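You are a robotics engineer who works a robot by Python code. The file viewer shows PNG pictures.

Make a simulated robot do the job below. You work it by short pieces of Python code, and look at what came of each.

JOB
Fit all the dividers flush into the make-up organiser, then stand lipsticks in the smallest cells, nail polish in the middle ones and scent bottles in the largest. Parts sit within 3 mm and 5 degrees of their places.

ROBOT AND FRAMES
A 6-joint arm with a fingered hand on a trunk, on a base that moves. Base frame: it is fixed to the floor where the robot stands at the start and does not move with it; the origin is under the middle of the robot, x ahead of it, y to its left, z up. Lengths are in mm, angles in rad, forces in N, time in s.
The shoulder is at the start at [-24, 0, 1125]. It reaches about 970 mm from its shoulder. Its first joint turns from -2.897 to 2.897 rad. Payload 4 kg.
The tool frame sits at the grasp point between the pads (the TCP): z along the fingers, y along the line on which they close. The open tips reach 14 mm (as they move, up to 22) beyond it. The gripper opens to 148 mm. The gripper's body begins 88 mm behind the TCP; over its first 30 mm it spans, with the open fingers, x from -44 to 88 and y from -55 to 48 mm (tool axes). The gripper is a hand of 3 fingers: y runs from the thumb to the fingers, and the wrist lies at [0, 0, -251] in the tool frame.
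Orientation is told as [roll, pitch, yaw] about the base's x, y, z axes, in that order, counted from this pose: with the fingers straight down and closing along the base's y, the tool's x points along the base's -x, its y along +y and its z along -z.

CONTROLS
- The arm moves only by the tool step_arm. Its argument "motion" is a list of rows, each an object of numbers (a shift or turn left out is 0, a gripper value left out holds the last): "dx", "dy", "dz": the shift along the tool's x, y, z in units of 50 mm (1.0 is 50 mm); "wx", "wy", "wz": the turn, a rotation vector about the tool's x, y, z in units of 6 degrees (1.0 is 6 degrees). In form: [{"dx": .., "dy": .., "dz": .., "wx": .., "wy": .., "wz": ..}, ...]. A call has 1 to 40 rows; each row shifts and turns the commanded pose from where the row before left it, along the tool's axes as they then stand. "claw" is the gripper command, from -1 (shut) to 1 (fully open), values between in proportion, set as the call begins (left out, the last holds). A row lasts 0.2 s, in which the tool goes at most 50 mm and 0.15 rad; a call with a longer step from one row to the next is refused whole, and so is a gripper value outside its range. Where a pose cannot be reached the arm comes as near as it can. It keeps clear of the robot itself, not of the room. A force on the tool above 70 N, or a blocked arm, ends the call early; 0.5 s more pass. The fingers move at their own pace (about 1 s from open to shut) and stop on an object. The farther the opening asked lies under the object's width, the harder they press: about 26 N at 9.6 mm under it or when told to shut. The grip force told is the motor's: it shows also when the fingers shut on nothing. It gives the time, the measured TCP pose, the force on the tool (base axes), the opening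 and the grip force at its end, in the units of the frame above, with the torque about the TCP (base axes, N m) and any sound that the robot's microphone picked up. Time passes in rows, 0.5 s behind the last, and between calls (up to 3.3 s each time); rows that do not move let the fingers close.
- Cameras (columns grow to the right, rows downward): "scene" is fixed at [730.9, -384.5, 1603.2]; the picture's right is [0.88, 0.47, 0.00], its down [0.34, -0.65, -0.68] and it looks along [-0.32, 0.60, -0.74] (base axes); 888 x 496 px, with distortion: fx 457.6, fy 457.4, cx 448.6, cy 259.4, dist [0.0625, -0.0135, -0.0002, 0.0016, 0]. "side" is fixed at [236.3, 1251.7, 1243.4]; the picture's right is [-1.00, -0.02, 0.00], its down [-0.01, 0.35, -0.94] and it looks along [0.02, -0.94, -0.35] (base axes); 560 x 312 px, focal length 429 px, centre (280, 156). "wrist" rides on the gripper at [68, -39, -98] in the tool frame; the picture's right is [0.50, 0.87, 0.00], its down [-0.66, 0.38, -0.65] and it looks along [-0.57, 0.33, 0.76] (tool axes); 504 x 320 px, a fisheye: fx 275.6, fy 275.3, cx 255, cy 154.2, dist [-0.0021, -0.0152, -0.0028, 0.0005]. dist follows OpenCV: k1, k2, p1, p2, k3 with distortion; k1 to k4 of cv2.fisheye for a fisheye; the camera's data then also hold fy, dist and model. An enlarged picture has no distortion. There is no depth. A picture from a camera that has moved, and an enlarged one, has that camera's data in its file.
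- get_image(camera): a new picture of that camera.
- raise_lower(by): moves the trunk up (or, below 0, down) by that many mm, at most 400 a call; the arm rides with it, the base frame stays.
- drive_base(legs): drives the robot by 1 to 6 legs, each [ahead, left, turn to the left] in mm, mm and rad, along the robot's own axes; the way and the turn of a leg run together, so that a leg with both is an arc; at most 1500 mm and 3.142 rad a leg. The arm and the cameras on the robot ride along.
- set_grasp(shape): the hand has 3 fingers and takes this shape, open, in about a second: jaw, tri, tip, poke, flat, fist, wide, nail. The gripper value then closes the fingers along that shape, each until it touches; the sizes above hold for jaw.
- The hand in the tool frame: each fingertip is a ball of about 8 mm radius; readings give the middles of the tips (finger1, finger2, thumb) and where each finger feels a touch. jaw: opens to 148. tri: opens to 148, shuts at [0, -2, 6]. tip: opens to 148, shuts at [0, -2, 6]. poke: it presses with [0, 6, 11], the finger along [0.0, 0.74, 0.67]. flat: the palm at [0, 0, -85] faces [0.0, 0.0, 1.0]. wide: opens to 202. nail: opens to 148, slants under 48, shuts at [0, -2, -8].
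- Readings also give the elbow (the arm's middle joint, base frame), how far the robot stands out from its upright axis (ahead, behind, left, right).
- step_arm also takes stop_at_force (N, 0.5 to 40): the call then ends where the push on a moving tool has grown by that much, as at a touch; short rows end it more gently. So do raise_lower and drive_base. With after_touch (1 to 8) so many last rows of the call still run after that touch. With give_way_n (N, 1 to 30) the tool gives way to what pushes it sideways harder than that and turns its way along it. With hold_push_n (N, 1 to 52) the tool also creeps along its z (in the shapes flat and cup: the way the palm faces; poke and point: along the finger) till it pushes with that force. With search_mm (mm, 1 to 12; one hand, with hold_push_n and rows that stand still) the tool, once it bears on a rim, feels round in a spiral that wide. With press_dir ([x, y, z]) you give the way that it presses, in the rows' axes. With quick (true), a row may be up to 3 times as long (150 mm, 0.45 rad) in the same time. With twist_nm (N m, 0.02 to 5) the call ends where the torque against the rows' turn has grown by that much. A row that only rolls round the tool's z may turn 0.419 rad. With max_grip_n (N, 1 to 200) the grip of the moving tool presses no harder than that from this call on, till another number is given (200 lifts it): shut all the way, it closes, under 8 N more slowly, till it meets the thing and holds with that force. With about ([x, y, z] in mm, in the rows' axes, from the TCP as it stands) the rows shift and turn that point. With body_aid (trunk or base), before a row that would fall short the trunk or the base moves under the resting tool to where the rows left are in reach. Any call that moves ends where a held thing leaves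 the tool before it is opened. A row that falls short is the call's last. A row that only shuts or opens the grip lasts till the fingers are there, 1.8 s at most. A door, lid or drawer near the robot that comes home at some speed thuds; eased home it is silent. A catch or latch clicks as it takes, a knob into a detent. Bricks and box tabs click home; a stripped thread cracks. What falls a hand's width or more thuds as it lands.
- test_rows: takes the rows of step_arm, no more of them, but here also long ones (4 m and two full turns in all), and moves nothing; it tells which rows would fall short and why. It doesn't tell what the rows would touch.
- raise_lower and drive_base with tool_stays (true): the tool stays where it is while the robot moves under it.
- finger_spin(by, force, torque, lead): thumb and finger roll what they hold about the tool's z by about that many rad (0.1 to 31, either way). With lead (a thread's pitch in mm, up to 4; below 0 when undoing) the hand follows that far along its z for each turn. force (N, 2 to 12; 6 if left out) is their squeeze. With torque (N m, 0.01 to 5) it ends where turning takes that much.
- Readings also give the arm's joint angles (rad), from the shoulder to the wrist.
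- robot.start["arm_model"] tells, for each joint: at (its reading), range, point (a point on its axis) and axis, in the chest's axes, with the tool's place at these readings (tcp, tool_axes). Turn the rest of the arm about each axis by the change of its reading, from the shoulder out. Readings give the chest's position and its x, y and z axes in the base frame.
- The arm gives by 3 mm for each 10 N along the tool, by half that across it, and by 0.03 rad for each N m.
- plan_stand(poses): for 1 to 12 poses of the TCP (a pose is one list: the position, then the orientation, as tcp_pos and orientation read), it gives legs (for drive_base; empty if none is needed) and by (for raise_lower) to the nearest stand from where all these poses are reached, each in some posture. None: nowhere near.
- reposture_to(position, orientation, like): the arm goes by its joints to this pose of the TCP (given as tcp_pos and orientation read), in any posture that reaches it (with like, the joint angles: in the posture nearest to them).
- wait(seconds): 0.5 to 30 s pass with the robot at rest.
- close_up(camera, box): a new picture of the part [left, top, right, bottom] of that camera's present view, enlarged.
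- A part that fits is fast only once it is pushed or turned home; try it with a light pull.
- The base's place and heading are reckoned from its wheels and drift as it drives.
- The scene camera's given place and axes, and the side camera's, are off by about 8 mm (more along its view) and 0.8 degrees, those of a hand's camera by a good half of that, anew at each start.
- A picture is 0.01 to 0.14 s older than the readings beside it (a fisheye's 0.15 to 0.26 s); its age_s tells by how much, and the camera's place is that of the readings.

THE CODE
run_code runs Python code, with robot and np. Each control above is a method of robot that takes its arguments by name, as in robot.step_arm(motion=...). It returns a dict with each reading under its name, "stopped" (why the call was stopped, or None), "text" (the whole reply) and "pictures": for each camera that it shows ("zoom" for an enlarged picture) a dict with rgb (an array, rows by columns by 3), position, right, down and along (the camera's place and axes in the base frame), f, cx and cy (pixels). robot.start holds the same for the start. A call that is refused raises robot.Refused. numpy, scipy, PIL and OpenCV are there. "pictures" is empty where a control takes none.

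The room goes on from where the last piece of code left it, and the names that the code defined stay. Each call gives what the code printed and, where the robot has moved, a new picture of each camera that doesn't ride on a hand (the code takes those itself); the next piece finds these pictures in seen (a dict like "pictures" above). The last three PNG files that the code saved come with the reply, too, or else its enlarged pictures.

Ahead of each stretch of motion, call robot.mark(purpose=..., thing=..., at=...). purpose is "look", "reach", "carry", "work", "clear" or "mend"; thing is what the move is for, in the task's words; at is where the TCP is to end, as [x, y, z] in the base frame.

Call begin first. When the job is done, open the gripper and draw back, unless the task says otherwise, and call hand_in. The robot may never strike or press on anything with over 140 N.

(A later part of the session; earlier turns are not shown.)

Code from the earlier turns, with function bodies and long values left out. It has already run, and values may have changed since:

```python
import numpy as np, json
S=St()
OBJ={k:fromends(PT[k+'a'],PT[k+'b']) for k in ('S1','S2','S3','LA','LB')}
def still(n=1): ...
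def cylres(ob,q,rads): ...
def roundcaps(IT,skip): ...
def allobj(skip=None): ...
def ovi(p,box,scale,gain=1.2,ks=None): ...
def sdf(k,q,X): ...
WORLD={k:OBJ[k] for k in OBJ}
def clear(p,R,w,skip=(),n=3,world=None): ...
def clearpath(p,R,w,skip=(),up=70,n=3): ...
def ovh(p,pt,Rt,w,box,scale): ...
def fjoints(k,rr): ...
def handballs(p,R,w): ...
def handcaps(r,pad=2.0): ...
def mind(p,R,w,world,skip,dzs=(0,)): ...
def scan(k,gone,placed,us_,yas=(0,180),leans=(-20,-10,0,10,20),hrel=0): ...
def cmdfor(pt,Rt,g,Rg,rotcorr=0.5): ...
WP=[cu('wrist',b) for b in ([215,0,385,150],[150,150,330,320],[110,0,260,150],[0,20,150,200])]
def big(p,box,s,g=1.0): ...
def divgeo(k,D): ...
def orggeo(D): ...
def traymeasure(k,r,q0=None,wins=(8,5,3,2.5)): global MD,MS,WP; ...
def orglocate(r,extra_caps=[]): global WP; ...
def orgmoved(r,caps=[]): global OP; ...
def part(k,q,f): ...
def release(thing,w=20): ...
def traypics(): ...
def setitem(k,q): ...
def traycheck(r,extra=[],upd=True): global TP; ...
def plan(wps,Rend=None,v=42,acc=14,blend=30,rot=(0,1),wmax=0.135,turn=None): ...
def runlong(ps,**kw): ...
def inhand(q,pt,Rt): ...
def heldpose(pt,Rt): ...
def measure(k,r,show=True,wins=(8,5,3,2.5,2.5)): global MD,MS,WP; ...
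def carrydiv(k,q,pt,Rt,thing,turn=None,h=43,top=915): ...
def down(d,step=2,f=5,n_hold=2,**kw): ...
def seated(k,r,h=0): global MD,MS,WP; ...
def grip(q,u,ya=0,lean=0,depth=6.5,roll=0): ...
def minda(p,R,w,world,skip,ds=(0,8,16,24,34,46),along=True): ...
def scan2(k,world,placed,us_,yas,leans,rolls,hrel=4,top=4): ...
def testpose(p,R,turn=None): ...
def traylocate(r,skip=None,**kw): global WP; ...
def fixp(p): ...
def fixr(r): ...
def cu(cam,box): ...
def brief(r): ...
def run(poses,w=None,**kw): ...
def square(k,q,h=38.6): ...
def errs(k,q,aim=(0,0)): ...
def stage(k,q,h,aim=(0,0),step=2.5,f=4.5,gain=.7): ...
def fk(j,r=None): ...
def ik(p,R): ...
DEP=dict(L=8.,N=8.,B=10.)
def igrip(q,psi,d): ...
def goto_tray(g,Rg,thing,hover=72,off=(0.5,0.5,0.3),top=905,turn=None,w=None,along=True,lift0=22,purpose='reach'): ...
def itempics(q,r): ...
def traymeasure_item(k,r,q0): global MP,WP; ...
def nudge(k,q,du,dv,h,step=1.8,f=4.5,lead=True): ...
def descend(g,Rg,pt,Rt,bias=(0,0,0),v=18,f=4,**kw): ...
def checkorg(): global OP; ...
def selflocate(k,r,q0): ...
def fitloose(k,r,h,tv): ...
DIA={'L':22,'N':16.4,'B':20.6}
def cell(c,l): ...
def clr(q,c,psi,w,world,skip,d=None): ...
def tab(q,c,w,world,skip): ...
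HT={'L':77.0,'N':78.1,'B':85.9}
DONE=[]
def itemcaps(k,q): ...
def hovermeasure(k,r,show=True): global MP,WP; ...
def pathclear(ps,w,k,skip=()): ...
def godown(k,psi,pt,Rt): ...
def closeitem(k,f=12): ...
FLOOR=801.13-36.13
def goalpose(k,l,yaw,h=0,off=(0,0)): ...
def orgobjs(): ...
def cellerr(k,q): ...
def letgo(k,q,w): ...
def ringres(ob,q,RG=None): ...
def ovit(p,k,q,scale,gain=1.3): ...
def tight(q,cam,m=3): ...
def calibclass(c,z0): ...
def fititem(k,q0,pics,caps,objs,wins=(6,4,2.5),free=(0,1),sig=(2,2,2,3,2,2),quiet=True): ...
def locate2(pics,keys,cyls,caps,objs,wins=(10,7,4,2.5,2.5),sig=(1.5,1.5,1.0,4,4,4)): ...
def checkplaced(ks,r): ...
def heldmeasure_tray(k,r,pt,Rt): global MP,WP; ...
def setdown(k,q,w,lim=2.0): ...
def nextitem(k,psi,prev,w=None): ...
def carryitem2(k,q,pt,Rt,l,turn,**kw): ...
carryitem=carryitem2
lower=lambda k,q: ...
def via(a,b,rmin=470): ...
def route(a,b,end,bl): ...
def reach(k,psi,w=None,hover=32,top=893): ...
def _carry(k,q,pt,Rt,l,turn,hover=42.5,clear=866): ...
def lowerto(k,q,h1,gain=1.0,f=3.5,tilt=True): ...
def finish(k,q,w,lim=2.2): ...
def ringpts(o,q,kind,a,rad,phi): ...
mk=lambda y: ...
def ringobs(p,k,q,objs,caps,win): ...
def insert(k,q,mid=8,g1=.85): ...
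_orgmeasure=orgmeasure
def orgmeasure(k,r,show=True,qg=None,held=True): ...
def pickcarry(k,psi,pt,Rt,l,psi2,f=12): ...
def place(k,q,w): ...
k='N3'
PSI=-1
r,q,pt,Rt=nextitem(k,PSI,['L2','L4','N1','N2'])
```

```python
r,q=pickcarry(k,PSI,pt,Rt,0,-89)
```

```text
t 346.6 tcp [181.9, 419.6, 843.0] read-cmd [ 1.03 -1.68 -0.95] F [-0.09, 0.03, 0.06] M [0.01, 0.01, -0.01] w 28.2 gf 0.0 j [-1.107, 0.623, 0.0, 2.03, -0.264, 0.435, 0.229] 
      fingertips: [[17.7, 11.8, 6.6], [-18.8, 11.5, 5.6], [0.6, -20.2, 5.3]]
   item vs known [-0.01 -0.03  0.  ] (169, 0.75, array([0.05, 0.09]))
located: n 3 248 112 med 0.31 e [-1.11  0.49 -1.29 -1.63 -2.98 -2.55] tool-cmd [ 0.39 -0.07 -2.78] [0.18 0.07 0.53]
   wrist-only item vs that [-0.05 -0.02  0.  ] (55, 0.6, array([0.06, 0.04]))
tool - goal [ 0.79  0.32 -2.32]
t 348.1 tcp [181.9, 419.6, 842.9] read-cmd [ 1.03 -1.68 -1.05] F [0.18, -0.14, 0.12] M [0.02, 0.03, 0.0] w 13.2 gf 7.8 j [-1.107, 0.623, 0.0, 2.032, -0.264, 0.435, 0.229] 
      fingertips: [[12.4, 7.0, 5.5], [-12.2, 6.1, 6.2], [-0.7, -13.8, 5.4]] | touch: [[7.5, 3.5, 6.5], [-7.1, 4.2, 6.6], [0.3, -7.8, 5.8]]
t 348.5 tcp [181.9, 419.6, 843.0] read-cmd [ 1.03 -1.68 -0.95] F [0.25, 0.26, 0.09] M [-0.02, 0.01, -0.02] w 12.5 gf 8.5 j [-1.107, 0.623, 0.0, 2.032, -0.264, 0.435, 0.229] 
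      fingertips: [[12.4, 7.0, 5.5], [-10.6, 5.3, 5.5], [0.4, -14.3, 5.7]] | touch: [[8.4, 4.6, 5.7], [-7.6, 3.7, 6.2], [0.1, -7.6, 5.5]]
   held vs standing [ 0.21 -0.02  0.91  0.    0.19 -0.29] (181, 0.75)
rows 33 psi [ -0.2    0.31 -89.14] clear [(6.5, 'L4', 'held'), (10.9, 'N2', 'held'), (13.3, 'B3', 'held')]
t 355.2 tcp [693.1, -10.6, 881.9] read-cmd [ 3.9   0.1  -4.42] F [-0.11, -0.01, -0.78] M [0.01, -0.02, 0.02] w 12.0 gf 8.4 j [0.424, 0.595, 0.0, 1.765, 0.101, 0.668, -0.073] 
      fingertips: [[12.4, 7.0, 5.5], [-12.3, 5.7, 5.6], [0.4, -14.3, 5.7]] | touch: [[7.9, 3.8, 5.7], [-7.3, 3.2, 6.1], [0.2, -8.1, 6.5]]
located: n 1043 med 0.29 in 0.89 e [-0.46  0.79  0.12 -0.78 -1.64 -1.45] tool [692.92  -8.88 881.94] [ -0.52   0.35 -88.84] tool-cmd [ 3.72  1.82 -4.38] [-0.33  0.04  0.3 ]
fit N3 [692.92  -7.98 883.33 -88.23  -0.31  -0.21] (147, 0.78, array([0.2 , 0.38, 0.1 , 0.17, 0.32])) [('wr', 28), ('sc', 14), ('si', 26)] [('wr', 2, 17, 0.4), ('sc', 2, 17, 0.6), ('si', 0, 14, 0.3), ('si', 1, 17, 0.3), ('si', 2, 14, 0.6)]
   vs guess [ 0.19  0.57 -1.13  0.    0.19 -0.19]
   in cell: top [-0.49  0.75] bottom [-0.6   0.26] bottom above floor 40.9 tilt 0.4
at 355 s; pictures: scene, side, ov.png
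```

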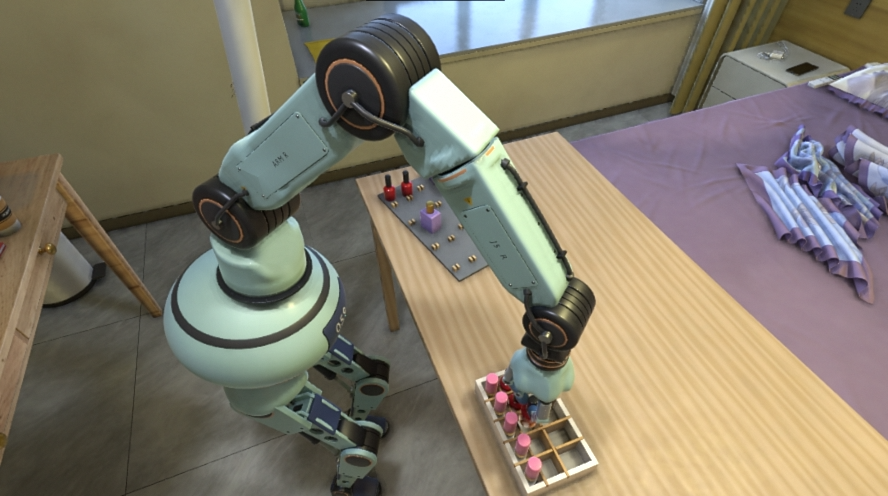

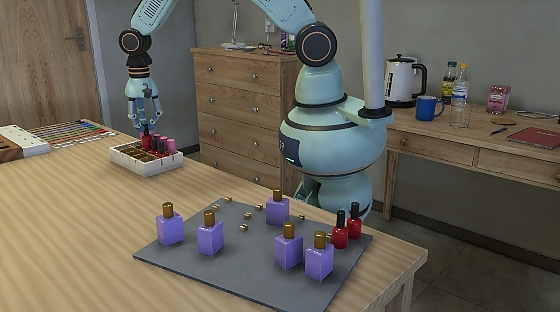

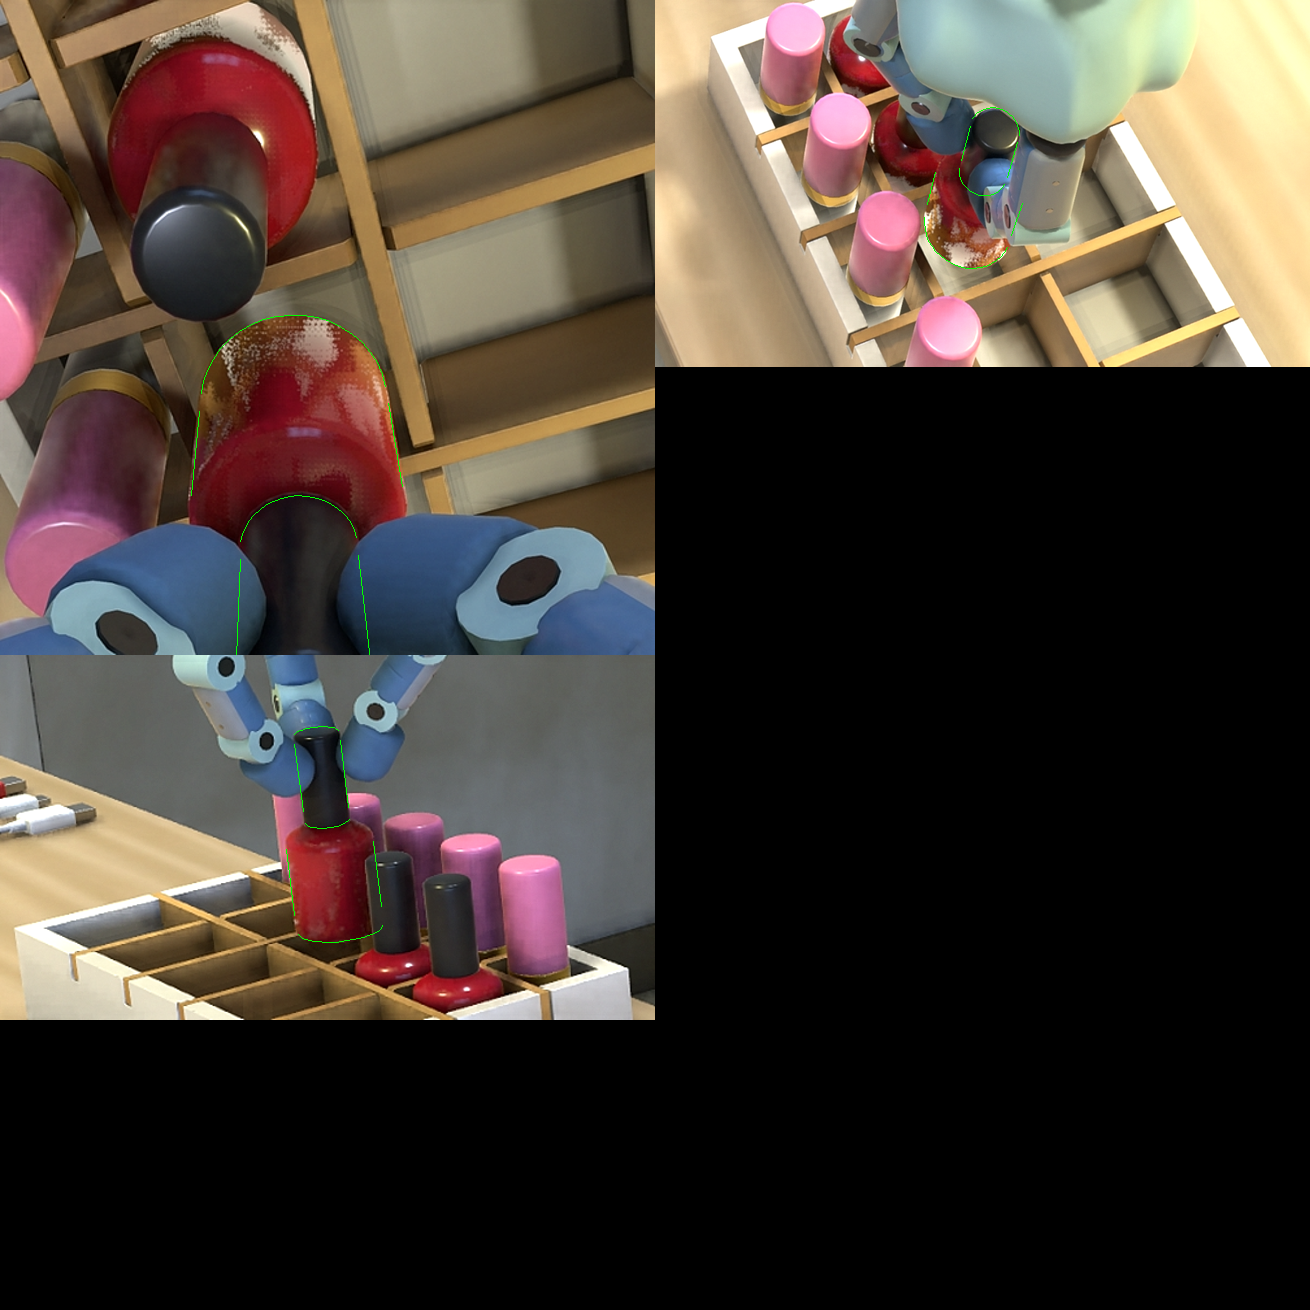

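```python
r=place(k,q,27)
k='N4';PSI=6
r,q,pt,Rt=nextitem(k,PSI,['L2','L4','L3','N2','N3'])
```

```text
t 358.0 tcp [692.6, -10.1, 843.4] read-cmd [ 3.2   1.02 -1.74] F [0.09, -0.04, -0.48] M [-0.01, -0.04, 0.02] w 12.0 gf 8.4 j [0.421, 0.675, 0.0, 1.759, 0.112, 0.595, -0.082] 
      fingertips: [[12.4, 7.0, 5.5], [-12.3, 5.7, 5.6], [0.4, -14.3, 5.7]] | touch: [[7.7, 4.1, 6.5], [-7.4, 2.7, 5.9], [-0.1, -8.0, 5.4]]
located: n 915 med 0.37 in 0.85 e [-0.39  2.05 -0.28 -0.97 -3.2   0.32] tool [693.41  -9.   842.09] [ -0.47   0.35 -88.82] tool-cmd [ 4.01  2.11 -3.05] [-0.27  0.04  0.32]
fit N3 [693.29  -8.15 843.52 -88.21  -0.53   0.42] (59, 0.88, array([0.44, 0.62, 0.16, 0.87, 0.97])) [('wr', 15), ('sc', 4), ('si', 11)] [('si', 0, 12, 0.4), ('si', 1, 17, 0.2)]
   vs guess [-0.11 -0.06  0.03  0.   -0.27  0.64]
   in cell: top [-0.09  0.87] bottom [-1.01  0.79] bottom above floor 1.1 tilt 0.7 
   by the hand:   in cell: top [-0.05  0.99] bottom [-0.1   0.54] bottom above floor 1.1 tilt 0.3 
room to open [(3.6, 'L3', 'f2.0'), (4.9, 'L4', 'th.0')]
t 359.0 tcp [692.5, -10.7, 840.8] read-cmd [ 3.1   0.42 -4.34] F [-0.25, 0.22, -0.2] M [-0.01, -0.02, 0.01] w 28.0 gf 0.0 j [0.421, 0.677, 0.0, 1.759, 0.112, 0.593, -0.084] 
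      fingertips: [[18.8, 11.0, 5.9], [-19.7, 11.2, 6.2], [-0.1, -22.3, 6.0]]
rows 32 clear [(3.6, 'L3', 'f2.0'), (4.5, 'L4', 'th.0'), (4.5, 'N3', 'f1.0')] min radius 483.0
t 365.5 tcp [141.3, 475.3, 876.5] read-cmd [ 1.67 -1.85  0.7 ] F [-0.11, -0.15, 0.13] M [-0.01, 0.01, 0.0] w 27.8 gf 0.1 j [-1.201, 0.651, 0.0, 1.827, -0.211, 0.618, 0.138] 
      fingertips: [[18.8, 11.0, 5.9], [-19.7, 11.2, 6.2], [-0.1, -22.3, 6.0]]
L2 in cell [-0.07  0.01] (127, 0.77, array([0.03, 0.05])) 
L4 in cell [-0.14 -0.1 ] (121, 0.81, array([0.02, 0.05])) 
L3 in cell [0.76 2.01] (130, 0.77, array([0.02, 0.05])) 
N2 in cell [ 0.11 -0.12] (134, 0.63, array([0.04, 0.07])) 
N3 in cell [0.66 0.64] (130, 0.64, array([0.04, 0.07])) 
   item vs known [ 0.01 -0.27  0.  ] (189, 0.7, array([0.04, 0.08]))
located: n 122 182 98 med 0.29 e [ 1.15 -0.04 -2.02 -2.25 -6.24  0.37] tool-cmd [ 0.82 -0.44 -0.69] [ 0.08 -0.3   0.2 ]
   wrist-only item vs that [0.09 0.05 0.  ] (90, 0.74, array([0.05, 0.04]))
at 366 s; pictures: scene, side, ov.png
```

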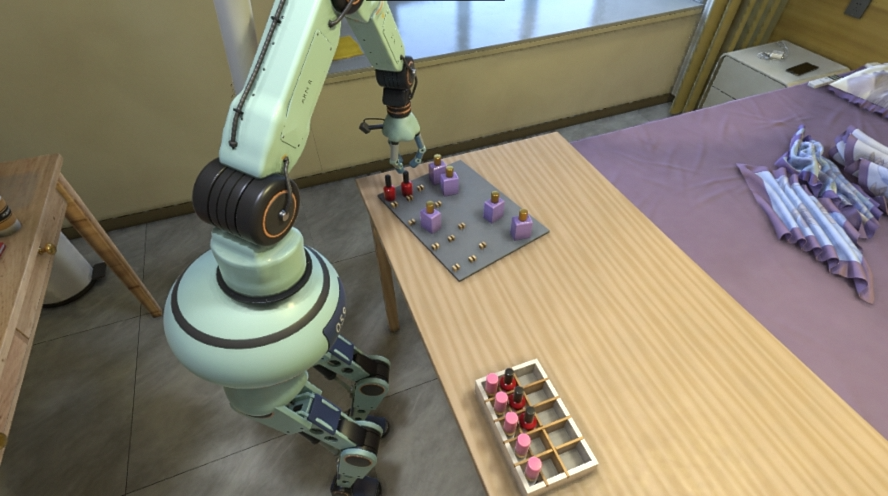

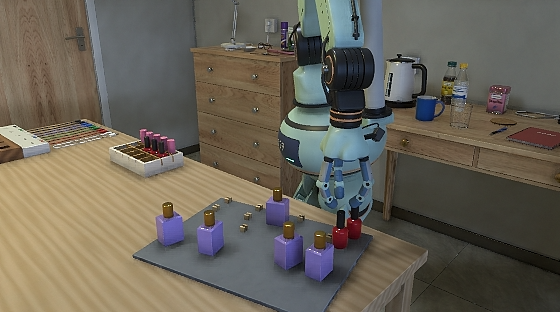

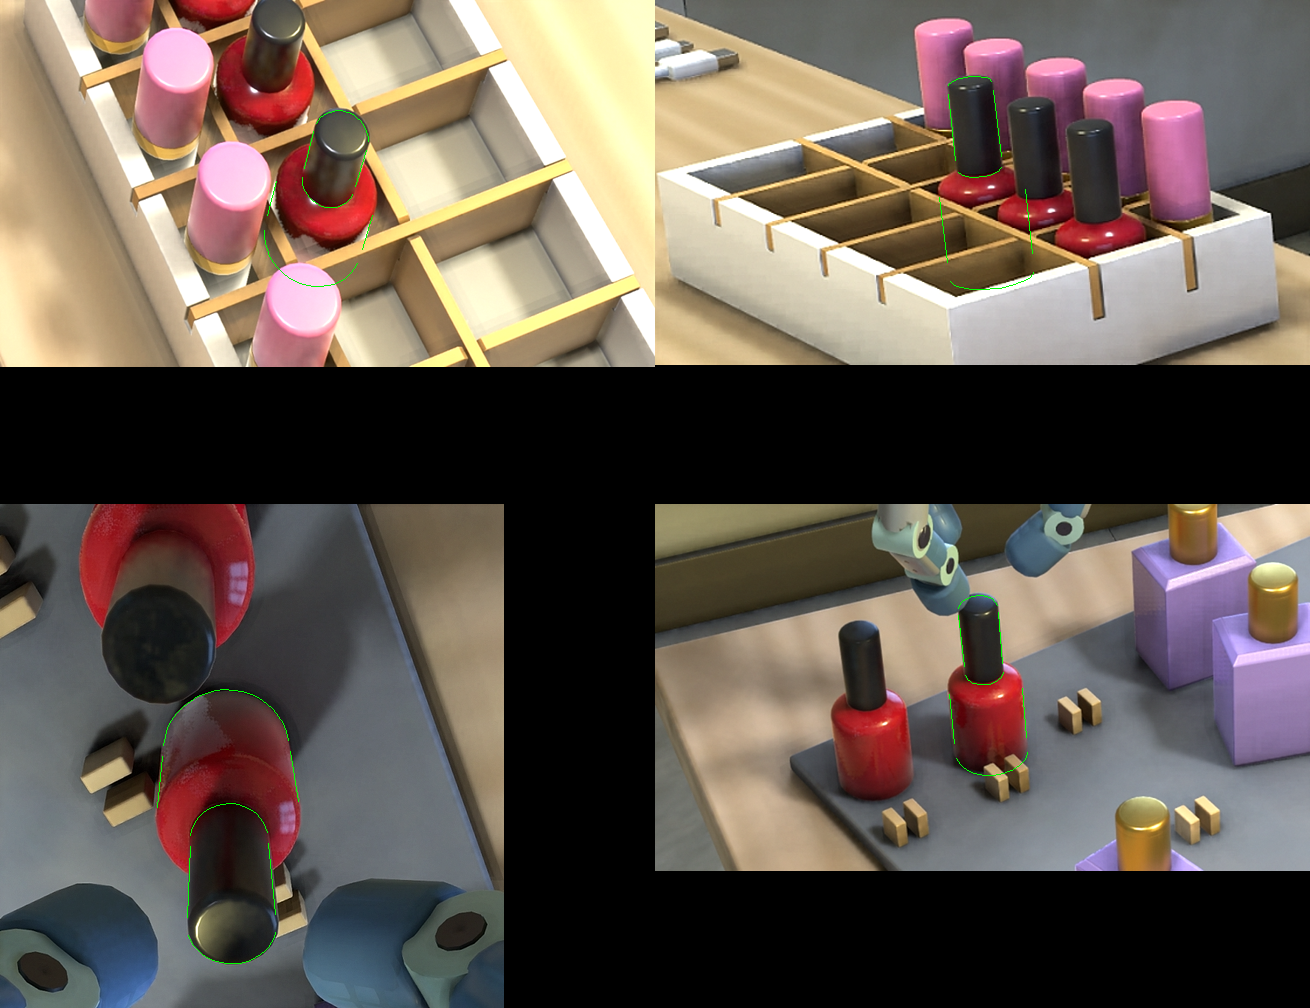

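```python
r,q=pickcarry(k,PSI,pt,Rt,40,-90.5,f=14)
```

```text
t 366.8 tcp [140.5, 475.7, 845.7] read-cmd [ 0.17 -2.81  1.51] F [0.03, 0.21, -0.22] M [0.0, -0.01, -0.01] w 27.8 gf 0.0 j [-1.192, 0.716, 0.0, 1.819, -0.23, 0.56, 0.154] 
      fingertips: [[18.8, 11.0, 5.9], [-19.7, 11.2, 6.2], [-0.1, -22.3, 6.0]]
   item vs known [-0.04  0.2   0.  ] (171, 0.66, array([0.04, 0.07]))
located: n 87 168 58 med 0.42 e [-1.02  0.41 -0.17 -1.82 -4.68 -0.13] tool-cmd [-0.07 -0.87  0.29] [ 0.05 -0.44  0.34]
   wrist-only item vs that [ 0.19 -0.11  0.  ] (53, 0.64, array([0.07, 0.06]))
tool - goal [-0.84 -0.62  0.99]
t 368.2 tcp [140.6, 475.7, 845.7] read-cmd [ 0.27 -2.81  1.51] F [-0.09, -0.02, -0.05] M [-0.02, 0.05, -0.03] w 13.3 gf 14.1 j [-1.192, 0.716, 0.0, 1.819, -0.23, 0.56, 0.154] 
      fingertips: [[12.2, 6.3, 5.0], [-12.1, 6.9, 4.9], [0.1, -13.6, 5.9]] | touch: [[7.2, 3.9, 5.0], [-7.9, 4.3, 4.9], [-0.8, -8.0, 5.6]]
   held vs standing [-0.46  0.58  1.12  0.   -1.16 -0.47] (177, 0.72)
rows 37 psi [  0.56   0.32 -90.6 ] clear [(4.9, 'L3', 'held'), (10.2, 'N3', 'held'), (19.0, 'N5', 'held')]
t 375.7 tcp [722.1, -35.1, 885.3] read-cmd [ 3.77  1.37 -4.11] F [0.18, -0.38, -0.46] M [0.01, 0.02, -0.01] w 13.2 gf 14.0 j [0.471, 0.641, 0.0, 1.662, 0.106, 0.714, -0.099] 
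      fingertips: [[10.8, 7.4, 4.7], [-13.2, 6.4, 5.8], [0.1, -13.6, 5.9]] | touch: [[6.2, 5.2, 5.1], [-7.6, 4.0, 5.1], [-0.8, -8.0, 4.7]]
located: n 1122 med 0.3 in 0.83 e [-0.39  0.44 -0.28 -0.09 -4.53 -0.93] tool [722.7  -33.06 885.24] [  0.49   0.47 -90.13] tool-cmd [ 4.37  3.41 -4.16] [-0.06  0.14  0.47]
fit N4 [722.97 -33.45 884.48 -96.37   0.27   0.91] (142, 0.85, array([0.18, 0.36, 0.09, 0.18, 0.3 ])) [('wr', 28), ('sc', 14), ('si', 28)] [('wr', 2, 17, 0.4), ('sc', 2, 14, 0.4), ('si', 0, 10, 0.2), ('si', 1, 17, 0.2), ('si', 2, 14, 0.7)]
   vs guess [-0.42 -0.09 -0.2   0.    0.45  0.34]
   in cell: top [-1.1   1.47] bottom [-1.5   2.69] bottom above floor 42.0 tilt 0.9
at 376 s; pictures: scene, side, ov.png
```

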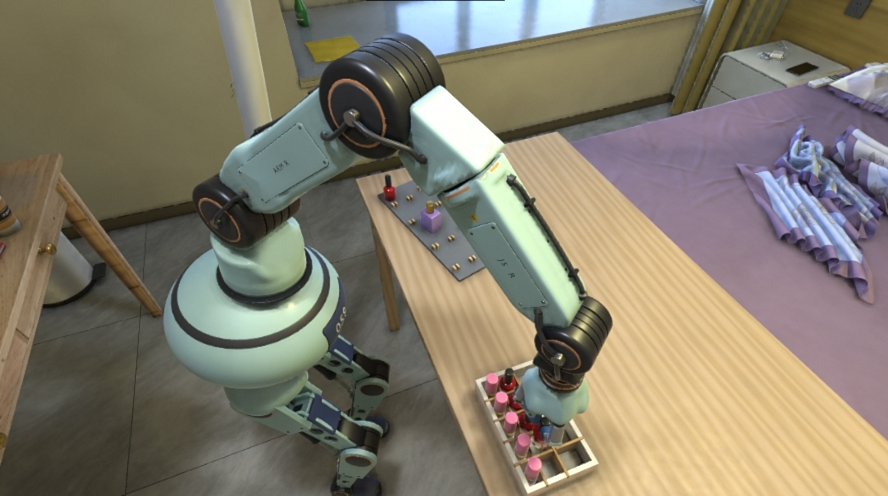

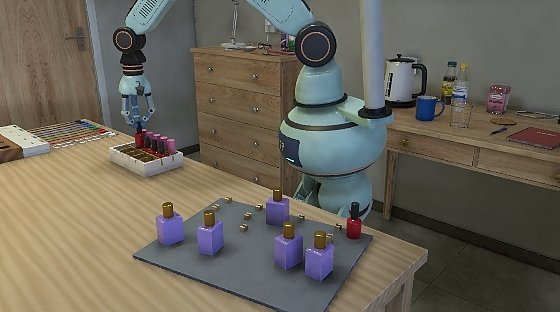

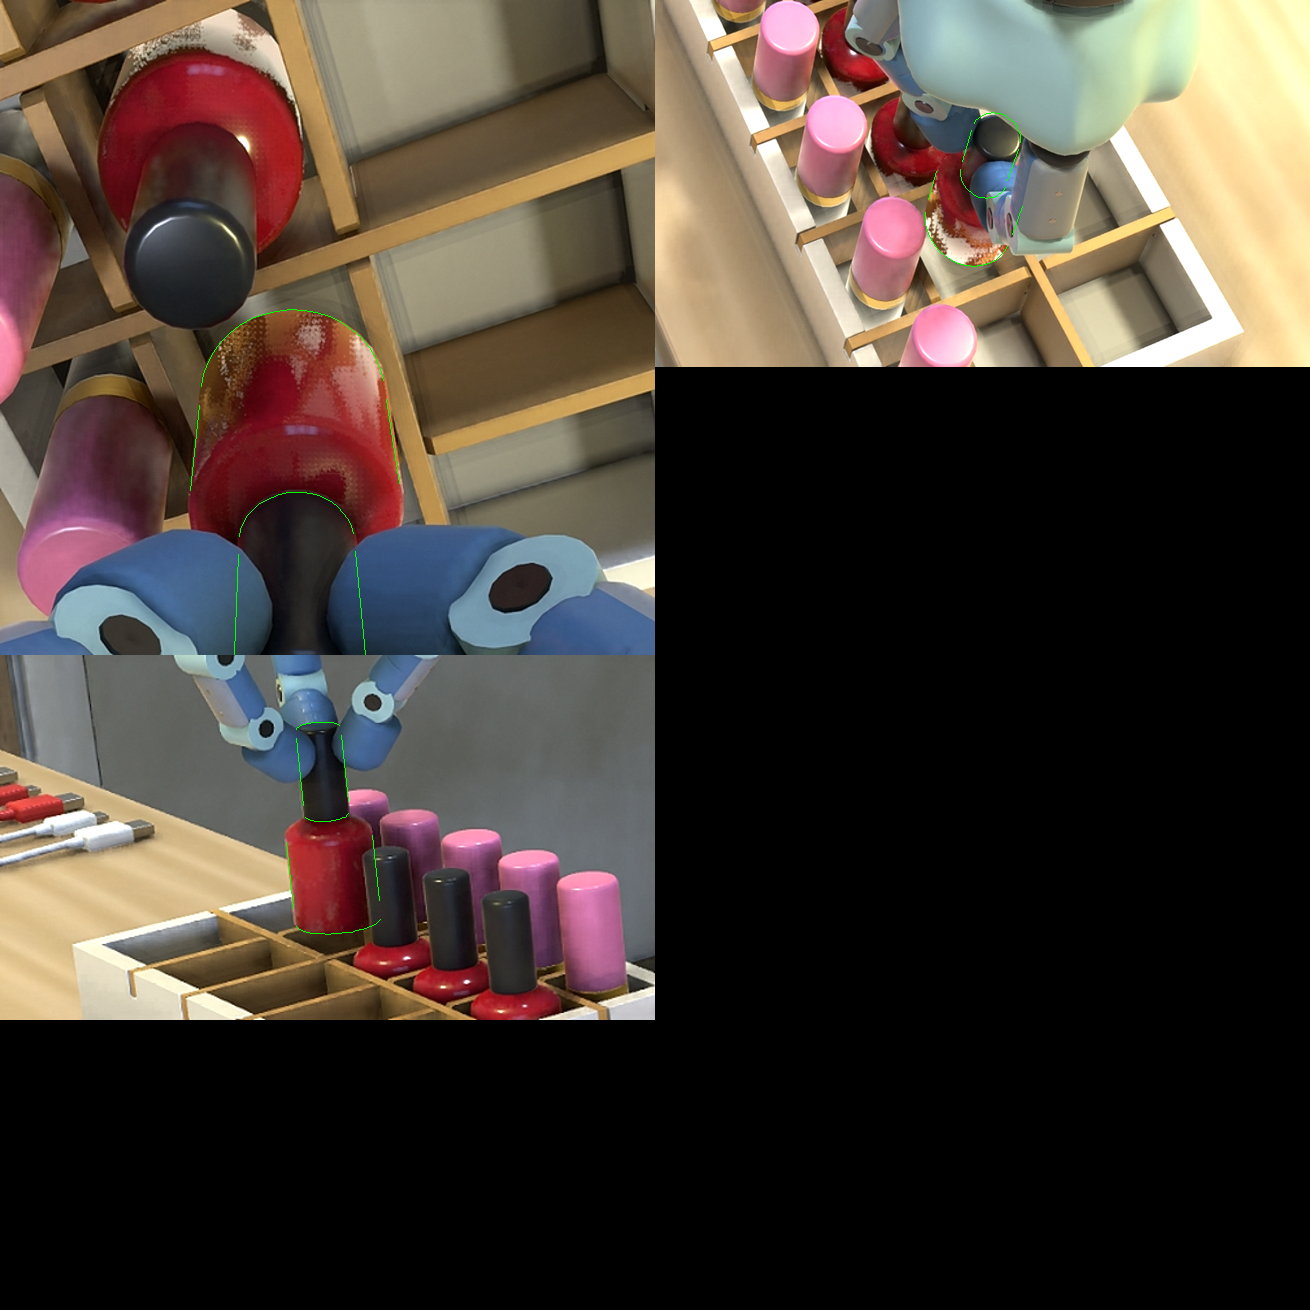

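```python
def place(k,q,w):
    tp,bt=S.err
    if np.hypot(*bt[:2])>1.3 or np.hypot(*(tp-bt)[:2])>1.6 or (k[0]=='B' and abs((q[3]-S.goal[1]+90)%180-90)>1):
        r,q=lowerto(k,q,38.3,gain=.85);assert not r['stopped'];tp,bt=S.err
        assert abs(bt[0])<(2.2 if k[0]=='N' else 1.7) and abs(bt[1])<2.0,'still off'
    r,q=lowerto(k,q,-0.6,gain=.6 if np.hypot(*bt[:2])>.6 else 0,tilt=False)
    cl=mind(*S.tool,w,{j:WORLD[j] for j in DONE},[])[:2];print('room to open',cl);assert not cl or cl[0][0]>1
    return finish(k,q,w,lim=2.5)
r=place(k,q,27)
k='N5';PSI=4
r,q,pt,Rt=nextitem(k,PSI,['L4','L3','L5','N3','N4'])
```

```text
t 376.7 tcp [723.2, -35.5, 882.3] read-cmd [ 4.97  2.47 -3.68] F [0.2, -0.14, -0.71] M [0.0, 0.02, 0.0] w 13.2 gf 13.9 j [0.466, 0.651, 0.0, 1.653, 0.082, 0.719, -0.075] 
      fingertips: [[11.5, 6.0, 5.4], [-12.3, 7.4, 4.3], [0.1, -13.6, 5.9]] | touch: [[6.2, 3.9, 5.1], [-7.4, 3.6, 4.8], [-0.9, -8.1, 5.6]]
located: n 1099 med 0.31 in 0.82 e [-0.78  1.27  0.15 -0.85 -3.15  0.03] tool [722.76 -34.03 881.88] [ -0.01  -0.36 -90.11] tool-cmd [ 4.52  3.94 -4.1 ] [-0.21  0.2   0.48]
fit N4 [723.3  -34.5  880.99 -96.35  -0.35  -0.43] (136, 0.85, array([0.18, 0.36, 0.09, 0.18, 0.29])) [('wr', 28), ('sc', 14), ('si', 26)] [('wr', 2, 17, 0.4), ('sc', 1, 5, 0.7), ('sc', 2, 13, 0.4), ('si', 0, 3, 0.0), ('si', 1, 17, 0.2), ('si', 2, 13, 0.5)]
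   vs guess [ 0.28 -0.07 -0.13  0.   -0.21 -0.47]
   in cell: top [-0.16  0.9 ] bottom [-0.21  0.15] bottom above floor 38.5 tilt 0.6 
t 379.5 tcp [723.3, -35.9, 843.2] read-cmd [ 5.07  2.07 -3.64] F [-0.43, 0.19, 2.14] M [0.01, 0.0, -0.01] w 13.3 gf 13.9 j [0.464, 0.724, 0.0, 1.648, 0.089, 0.653, -0.082] 
      fingertips: [[10.6, 6.9, 5.2], [-12.3, 7.4, 4.3], [0.1, -13.6, 5.9]] | touch: [[6.6, 4.8, 4.9], [-7.9, 3.2, 5.8], [-1.2, -7.6, 4.5]]
located: n 892 med 0.32 in 0.83 e [ 0.1   1.74 -0.95 -0.07 -1.11 -0.54] tool [723.47 -35.03 843.74] [  0.02  -0.4  -90.13] tool-cmd [ 5.23  2.94 -3.1 ] [-0.17  0.16  0.47]
fit N4 [724.46 -36.04 842.9  -96.37  -1.22   0.79] (48, 0.81, array([0.58, 0.9 , 0.23, 0.9 , 0.99])) [('wr', 14), ('si', 10)] [('sc', 1, 3, 1.3), ('si', 0, 4, 0.5), ('si', 1, 17, 0.1)]
   vs guess [ 0.44 -0.54  0.06  0.   -0.91  1.26]
   in cell: top [1.72 0.51] bottom [-0.24  0.45] bottom above floor 0.5 tilt 1.5 
   by the hand:   in cell: top [1.03 0.62] bottom [ 1.05 -0.13] bottom above floor 0.5 tilt 0.6 
room to open [(4.9, 'L3', 'th.0'), (5.2, 'L5', 'f2.0')]
t 380.5 tcp [722.2, -35.2, 843.3] read-cmd [ 3.97  2.77 -3.54] F [-0.17, -0.03, 1.74] M [-0.01, 0.01, -0.03] w 28.8 gf 0.0 j [0.464, 0.726, 0.0, 1.648, 0.089, 0.651, -0.082] 
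      fingertips: [[19.5, 10.9, 5.2], [-18.2, 11.2, 6.0], [-0.7, -20.8, 5.0]]
rows 34 clear [(3.9, 'L3', 'th.0'), (6.7, 'N4', 'f1.0'), (20.0, 'N5', 'th.0')] min radius 448.0
t 387.4 tcp [108.3, 437.1, 876.5] read-cmd [ 2.06 -1.35  0.7 ] F [0.16, -0.11, -0.26] M [0.03, 0.01, 0.01] w 28.8 gf 0.1 j [-1.274, 0.602, 0.0, 1.958, -0.239, 0.55, 0.278] 
      fingertips: [[19.0, 10.6, 5.0], [-18.2, 11.2, 6.0], [-0.7, -20.8, 5.0]]
L4 in cell [-0.16 -0.09] (121, 0.79, array([0.02, 0.05])) 
L3 in cell [0.77 2.03] (131, 0.79, array([0.02, 0.05])) 
L5 in cell [-0.13  0.88] (125, 0.74, array([0.02, 0.04])) 
N3 in cell [0.72 0.95] (133, 0.66, array([0.03, 0.07])) 
N4 in cell [1.7  0.12] (129, 0.76, array([0.04, 0.07])) 
   item vs known [ 0.2  -0.35  0.  ] (196, 0.84, array([0.04, 0.07]))
located: n 0 84 49 med 0.23 e [ 5.15  3.14 -3.5  -9.54 12.29  0.13] tool-cmd [ 4.32 -0.24 -3.7 ] [-0.37  0.82  0.43]
   wrist-only item vs that [-0. -0.  0.] (90, 0.83, array([0.04, 0.03]))
at 387 s; pictures: scene, side, ov.png
```

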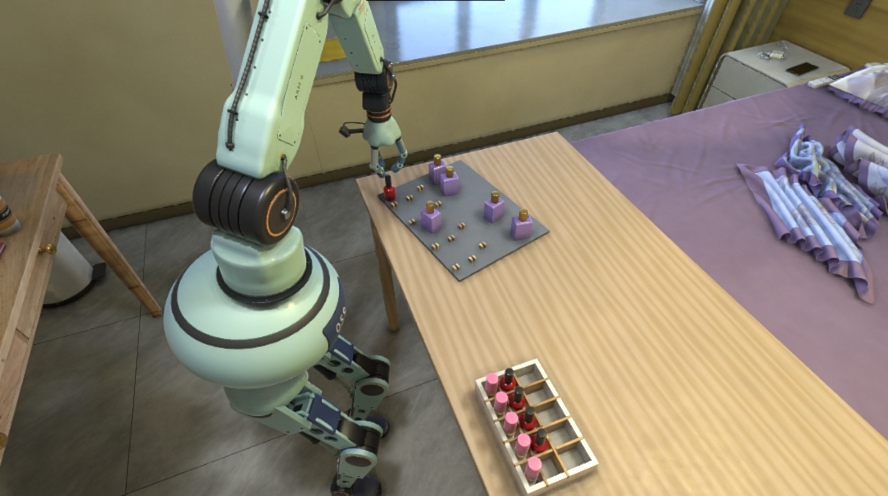

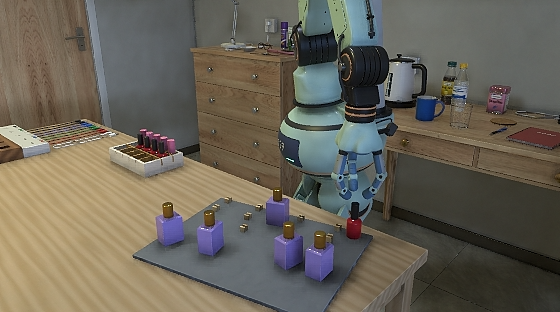

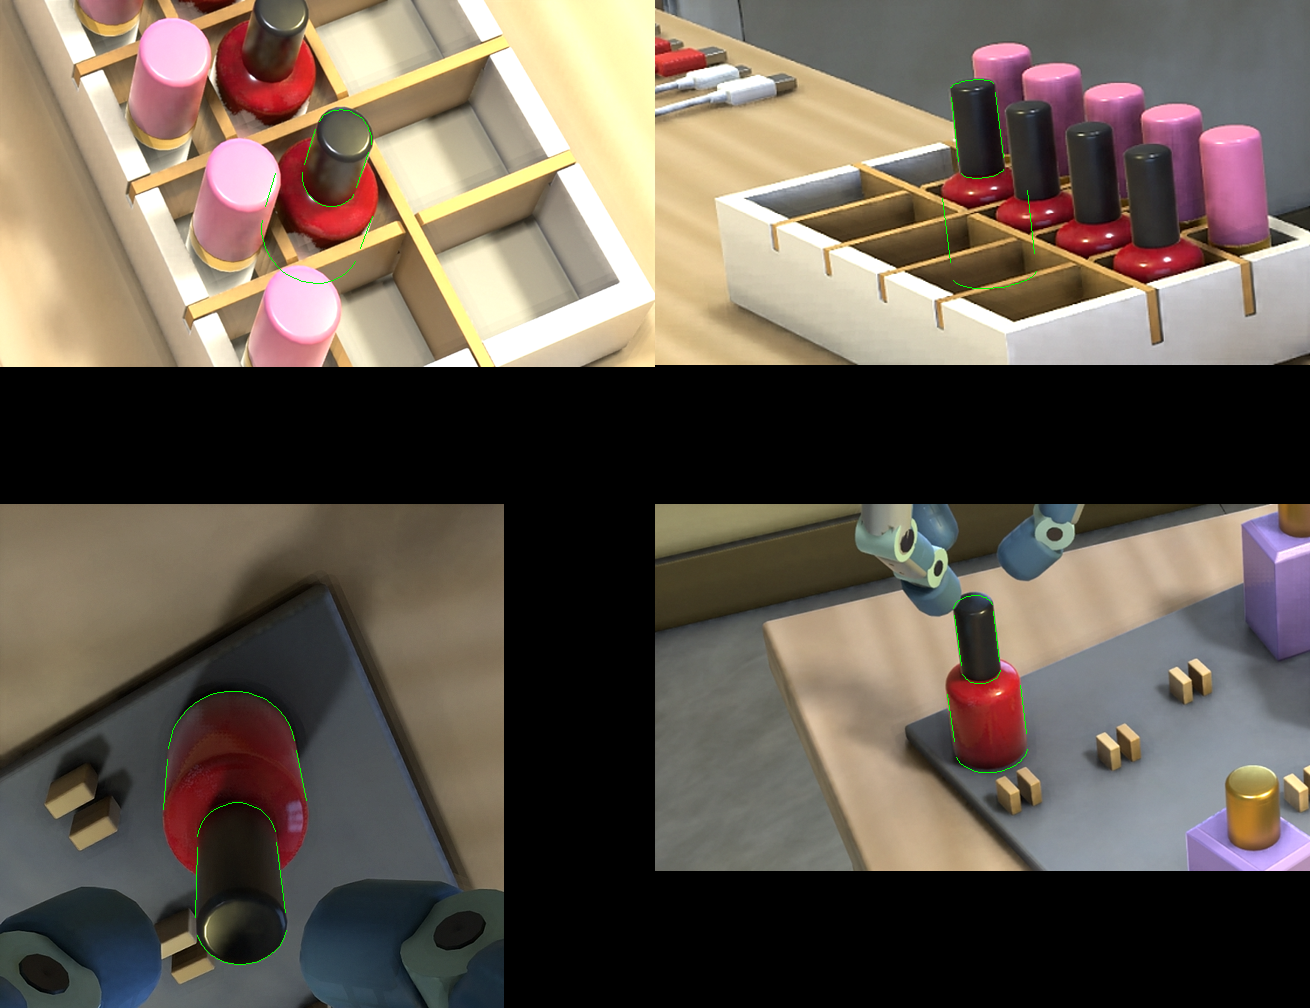

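```python
_loc2=locate2
def locate2(pics,keys,cyls,caps,objs,**kw):
    return _loc2(pics,keys,cyls,caps,objs,sig=(.3,.3,.15,.8,.8,.8) if TIGHT else (1.5,1.5,1.0,4,4,4))
TIGHT=True
q,pt,Rt=hovermeasure(k,r,show=False)
assert np.abs(pt-S.p-[1.3,-.5,0]).max()<1.6
r,q=pickcarry(k,PSI,pt,Rt,80,-94,f=14)
TIGHT=False
```

```text
item vs known [ 0.03 -0.04  0.  ] (192, 0.85, array([0.04, 0.07]))
located: n 0 84 49 med 0.37 e [ 2.22  0.77 -2.56 -0.24  0.43  0.04] tool-cmd [ 2.56 -1.7  -1.42] [0.11 0.1  0.43]
   wrist-only item vs that [-0.08  0.07  0.  ] (90, 0.78, array([0.04, 0.04]))
t 388.7 tcp [108.0, 439.7, 846.0] read-cmd [ 2.6  -1.26  1.08] F [-0.02, -0.27, -0.18] M [-0.01, -0.03, 0.03] w 28.8 gf 0.1 j [-1.267, 0.674, 0.0, 1.943, -0.264, 0.494, 0.298] 
      fingertips: [[19.0, 10.6, 5.0], [-18.2, 11.2, 6.0], [-0.7, -20.8, 5.0]]
   item vs known [-0.02  0.15  0.  ] (175, 0.81, array([0.05, 0.07]))
located: n 0 63 18 med 0.45 e [ 1.76 -0.62 -0.07 -0.33  5.44 -0.08] tool-cmd [ 3.39 -0.46  1.27] [0.15 0.43 0.56]
   wrist-only item vs that [0.09 0.1  0.  ] (56, 0.64, array([0.1 , 0.09]))
tool - goal [0.84 1.1  2.69]
Traceback (most recent call last):
  File "code173", line 8, in <module>
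    r,q=pickcarry(k,PSI,pt,Rt,80,-94,f=14)
        ~~~~~~~~~^^^^^^^^^^^^^^^^^^^^^^^^^
  File "code167", line 4, in pickcarry
    q,pt,Rt=hovermeasure(k,r,show=False);d=pt-igrip(q,psi,DEP[k[0]])[0];print('tool - goal',d);assert np.hypot(*d[:2])<2.8 and abs(d[2])<2.6
                                                                                                      ^^^^^^^^^^^^^^^^^^^^^^^^^^^^^^^^^^^^^^
AssertionError
at 389 s; pictures: scene, side, 1555_zoom.png, 1556_zoom.png, 1557_zoom.png
```

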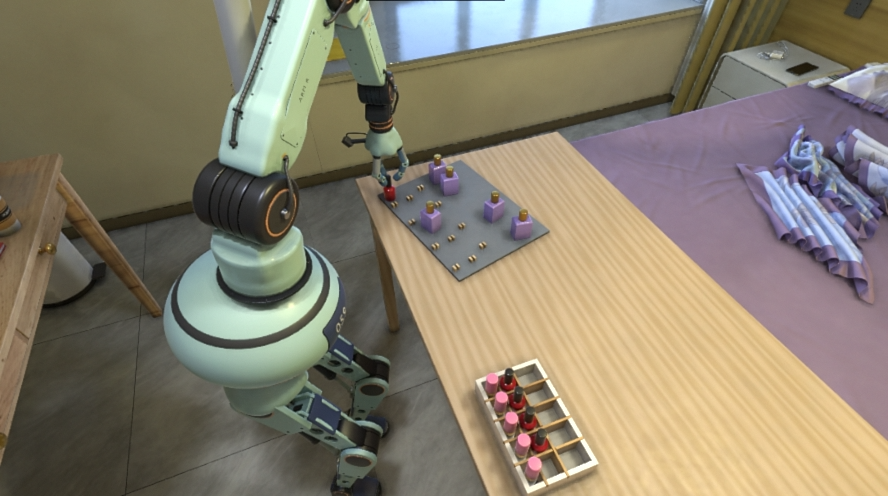

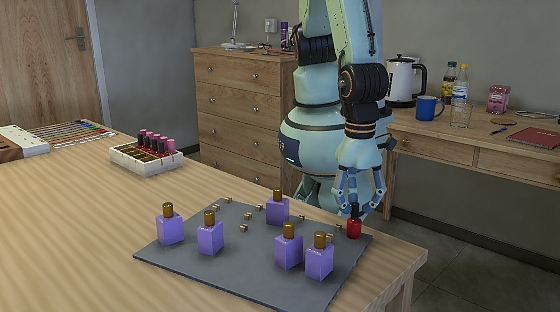

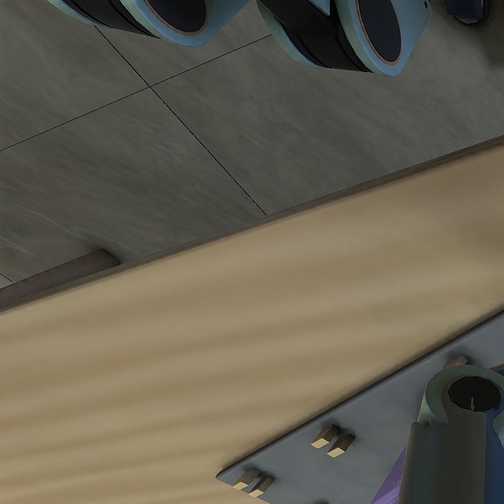

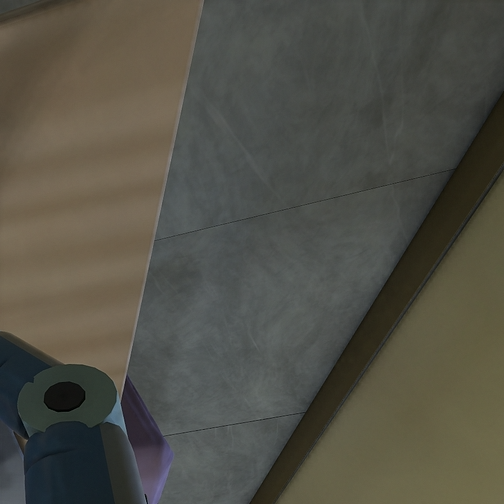

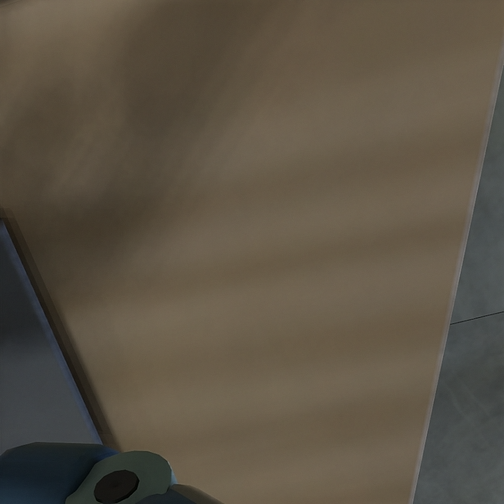

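```python
q,pt,Rt=hovermeasure(k,S.r,show=False);TIGHT=False
sh=np.array([-.2,-.4,-2.0])
r=run([(S.p+sh,S.R)],w=0,max_grip_n=14);pt=pt+sh
if r['gripper_force']<10: r=run(still(1))
assert abs(r['width']-13.4)<3
WP[0]['extra']=np.array([0.5,0,-0.5,0,0,0]);q=heldmeasure_tray(k,r,pt,Rt)
r=carryitem(k,q,pt,Rt,80,-94-PSI);q=orgmeasure(k,r)
```

```text
item vs known [-0.    0.01  0.  ] (175, 0.81, array([0.05, 0.07]))
located: n 0 63 18 med 0.49 e [ 0.89 -0.84 -0.05  0.15  0.61 -0.08] tool-cmd [ 3.   -0.63  1.66] [0.15 0.15 0.56]
   wrist-only item vs that [0.08 0.1  0.  ] (53, 0.66, array([0.09, 0.08]))
t 389.4 tcp [106.7, 439.5, 843.8] read-cmd [ 1.5  -1.06  0.88] F [0.3, -0.5, -1.0] M [-0.02, -0.02, 0.0] w 17.9 gf 0.1 j [-1.267, 0.677, 0.0, 1.943, -0.265, 0.492, 0.3] 
      fingertips: [[14.0, 7.9, 6.4], [-13.6, 8.5, 5.7], [-0.4, -15.9, 4.4]]
t 390.1 tcp [106.7, 439.5, 843.6] read-cmd [ 1.5  -1.06  0.68] F [-0.06, -0.2, 0.15] M [0.02, -0.06, 0.02] w 14.9 gf 13.8 j [-1.267, 0.677, 0.0, 1.943, -0.265, 0.49, 0.3] 
      fingertips: [[12.4, 6.5, 4.3], [-11.9, 6.8, 5.0], [1.1, -13.4, 4.5]] | touch: [[6.4, 3.7, 5.0], [-6.5, 5.3, 5.0], [-1.4, -7.7, 4.5]]
   held vs standing [-0.53  1.23  1.03  0.   -0.39  0.33] (197, 0.63)
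rows 38 psi [  0.13  -0.23 -94.22] clear [(5.5, 'L5', 'held'), (9.6, 'N4', 'held'), (12.6, 'B3', 'held')]
t 397.8 tcp [751.9, -61.2, 883.2] read-cmd [ 3.33  2.4  -6.4 ] F [0.01, -0.13, -0.8] M [0.01, -0.01, 0.0] w 14.9 gf 14.2 j [0.517, 0.716, 0.0, 1.518, 0.096, 0.796, -0.063] 
      fingertips: [[12.4, 6.5, 4.3], [-11.9, 6.8, 5.0], [1.1, -13.4, 4.5]] | touch: [[7.0, 4.1, 5.6], [-8.5, 3.8, 5.2], [-1.6, -8.0, 4.6]]
located: n 938 med 0.34 in 0.82 e [ 0.94 -0.04  0.   -0.23 -2.03 -0.79] tool [751.98 -60.94 882.95] [ -0.18   0.11 -93.97] tool-cmd [ 3.41  2.66 -6.65] [-0.31  0.34  0.25]
fit N5 [751.85 -60.76 883.58 -98.31   0.4    0.48] (134, 0.87, array([0.2 , 0.34, 0.09, 0.2 , 0.26])) [('wr', 26), ('sc', 14), ('si', 25)] [('wr', 2, 17, 0.4), ('sc', 1, 3, 0.3), ('sc', 2, 11, 0.6), ('si', 0, 8, 0.1), ('si', 1, 17, 0.2), ('si', 2, 13, 0.6)]
   vs guess [-0.62 -0.22  1.38  0.    0.88  0.33]
   in cell: top [-1.38  0.03] bottom [-1.28  0.87] bottom above floor 41.1 tilt 0.6
at 398 s; pictures: scene, side, ov.png
```

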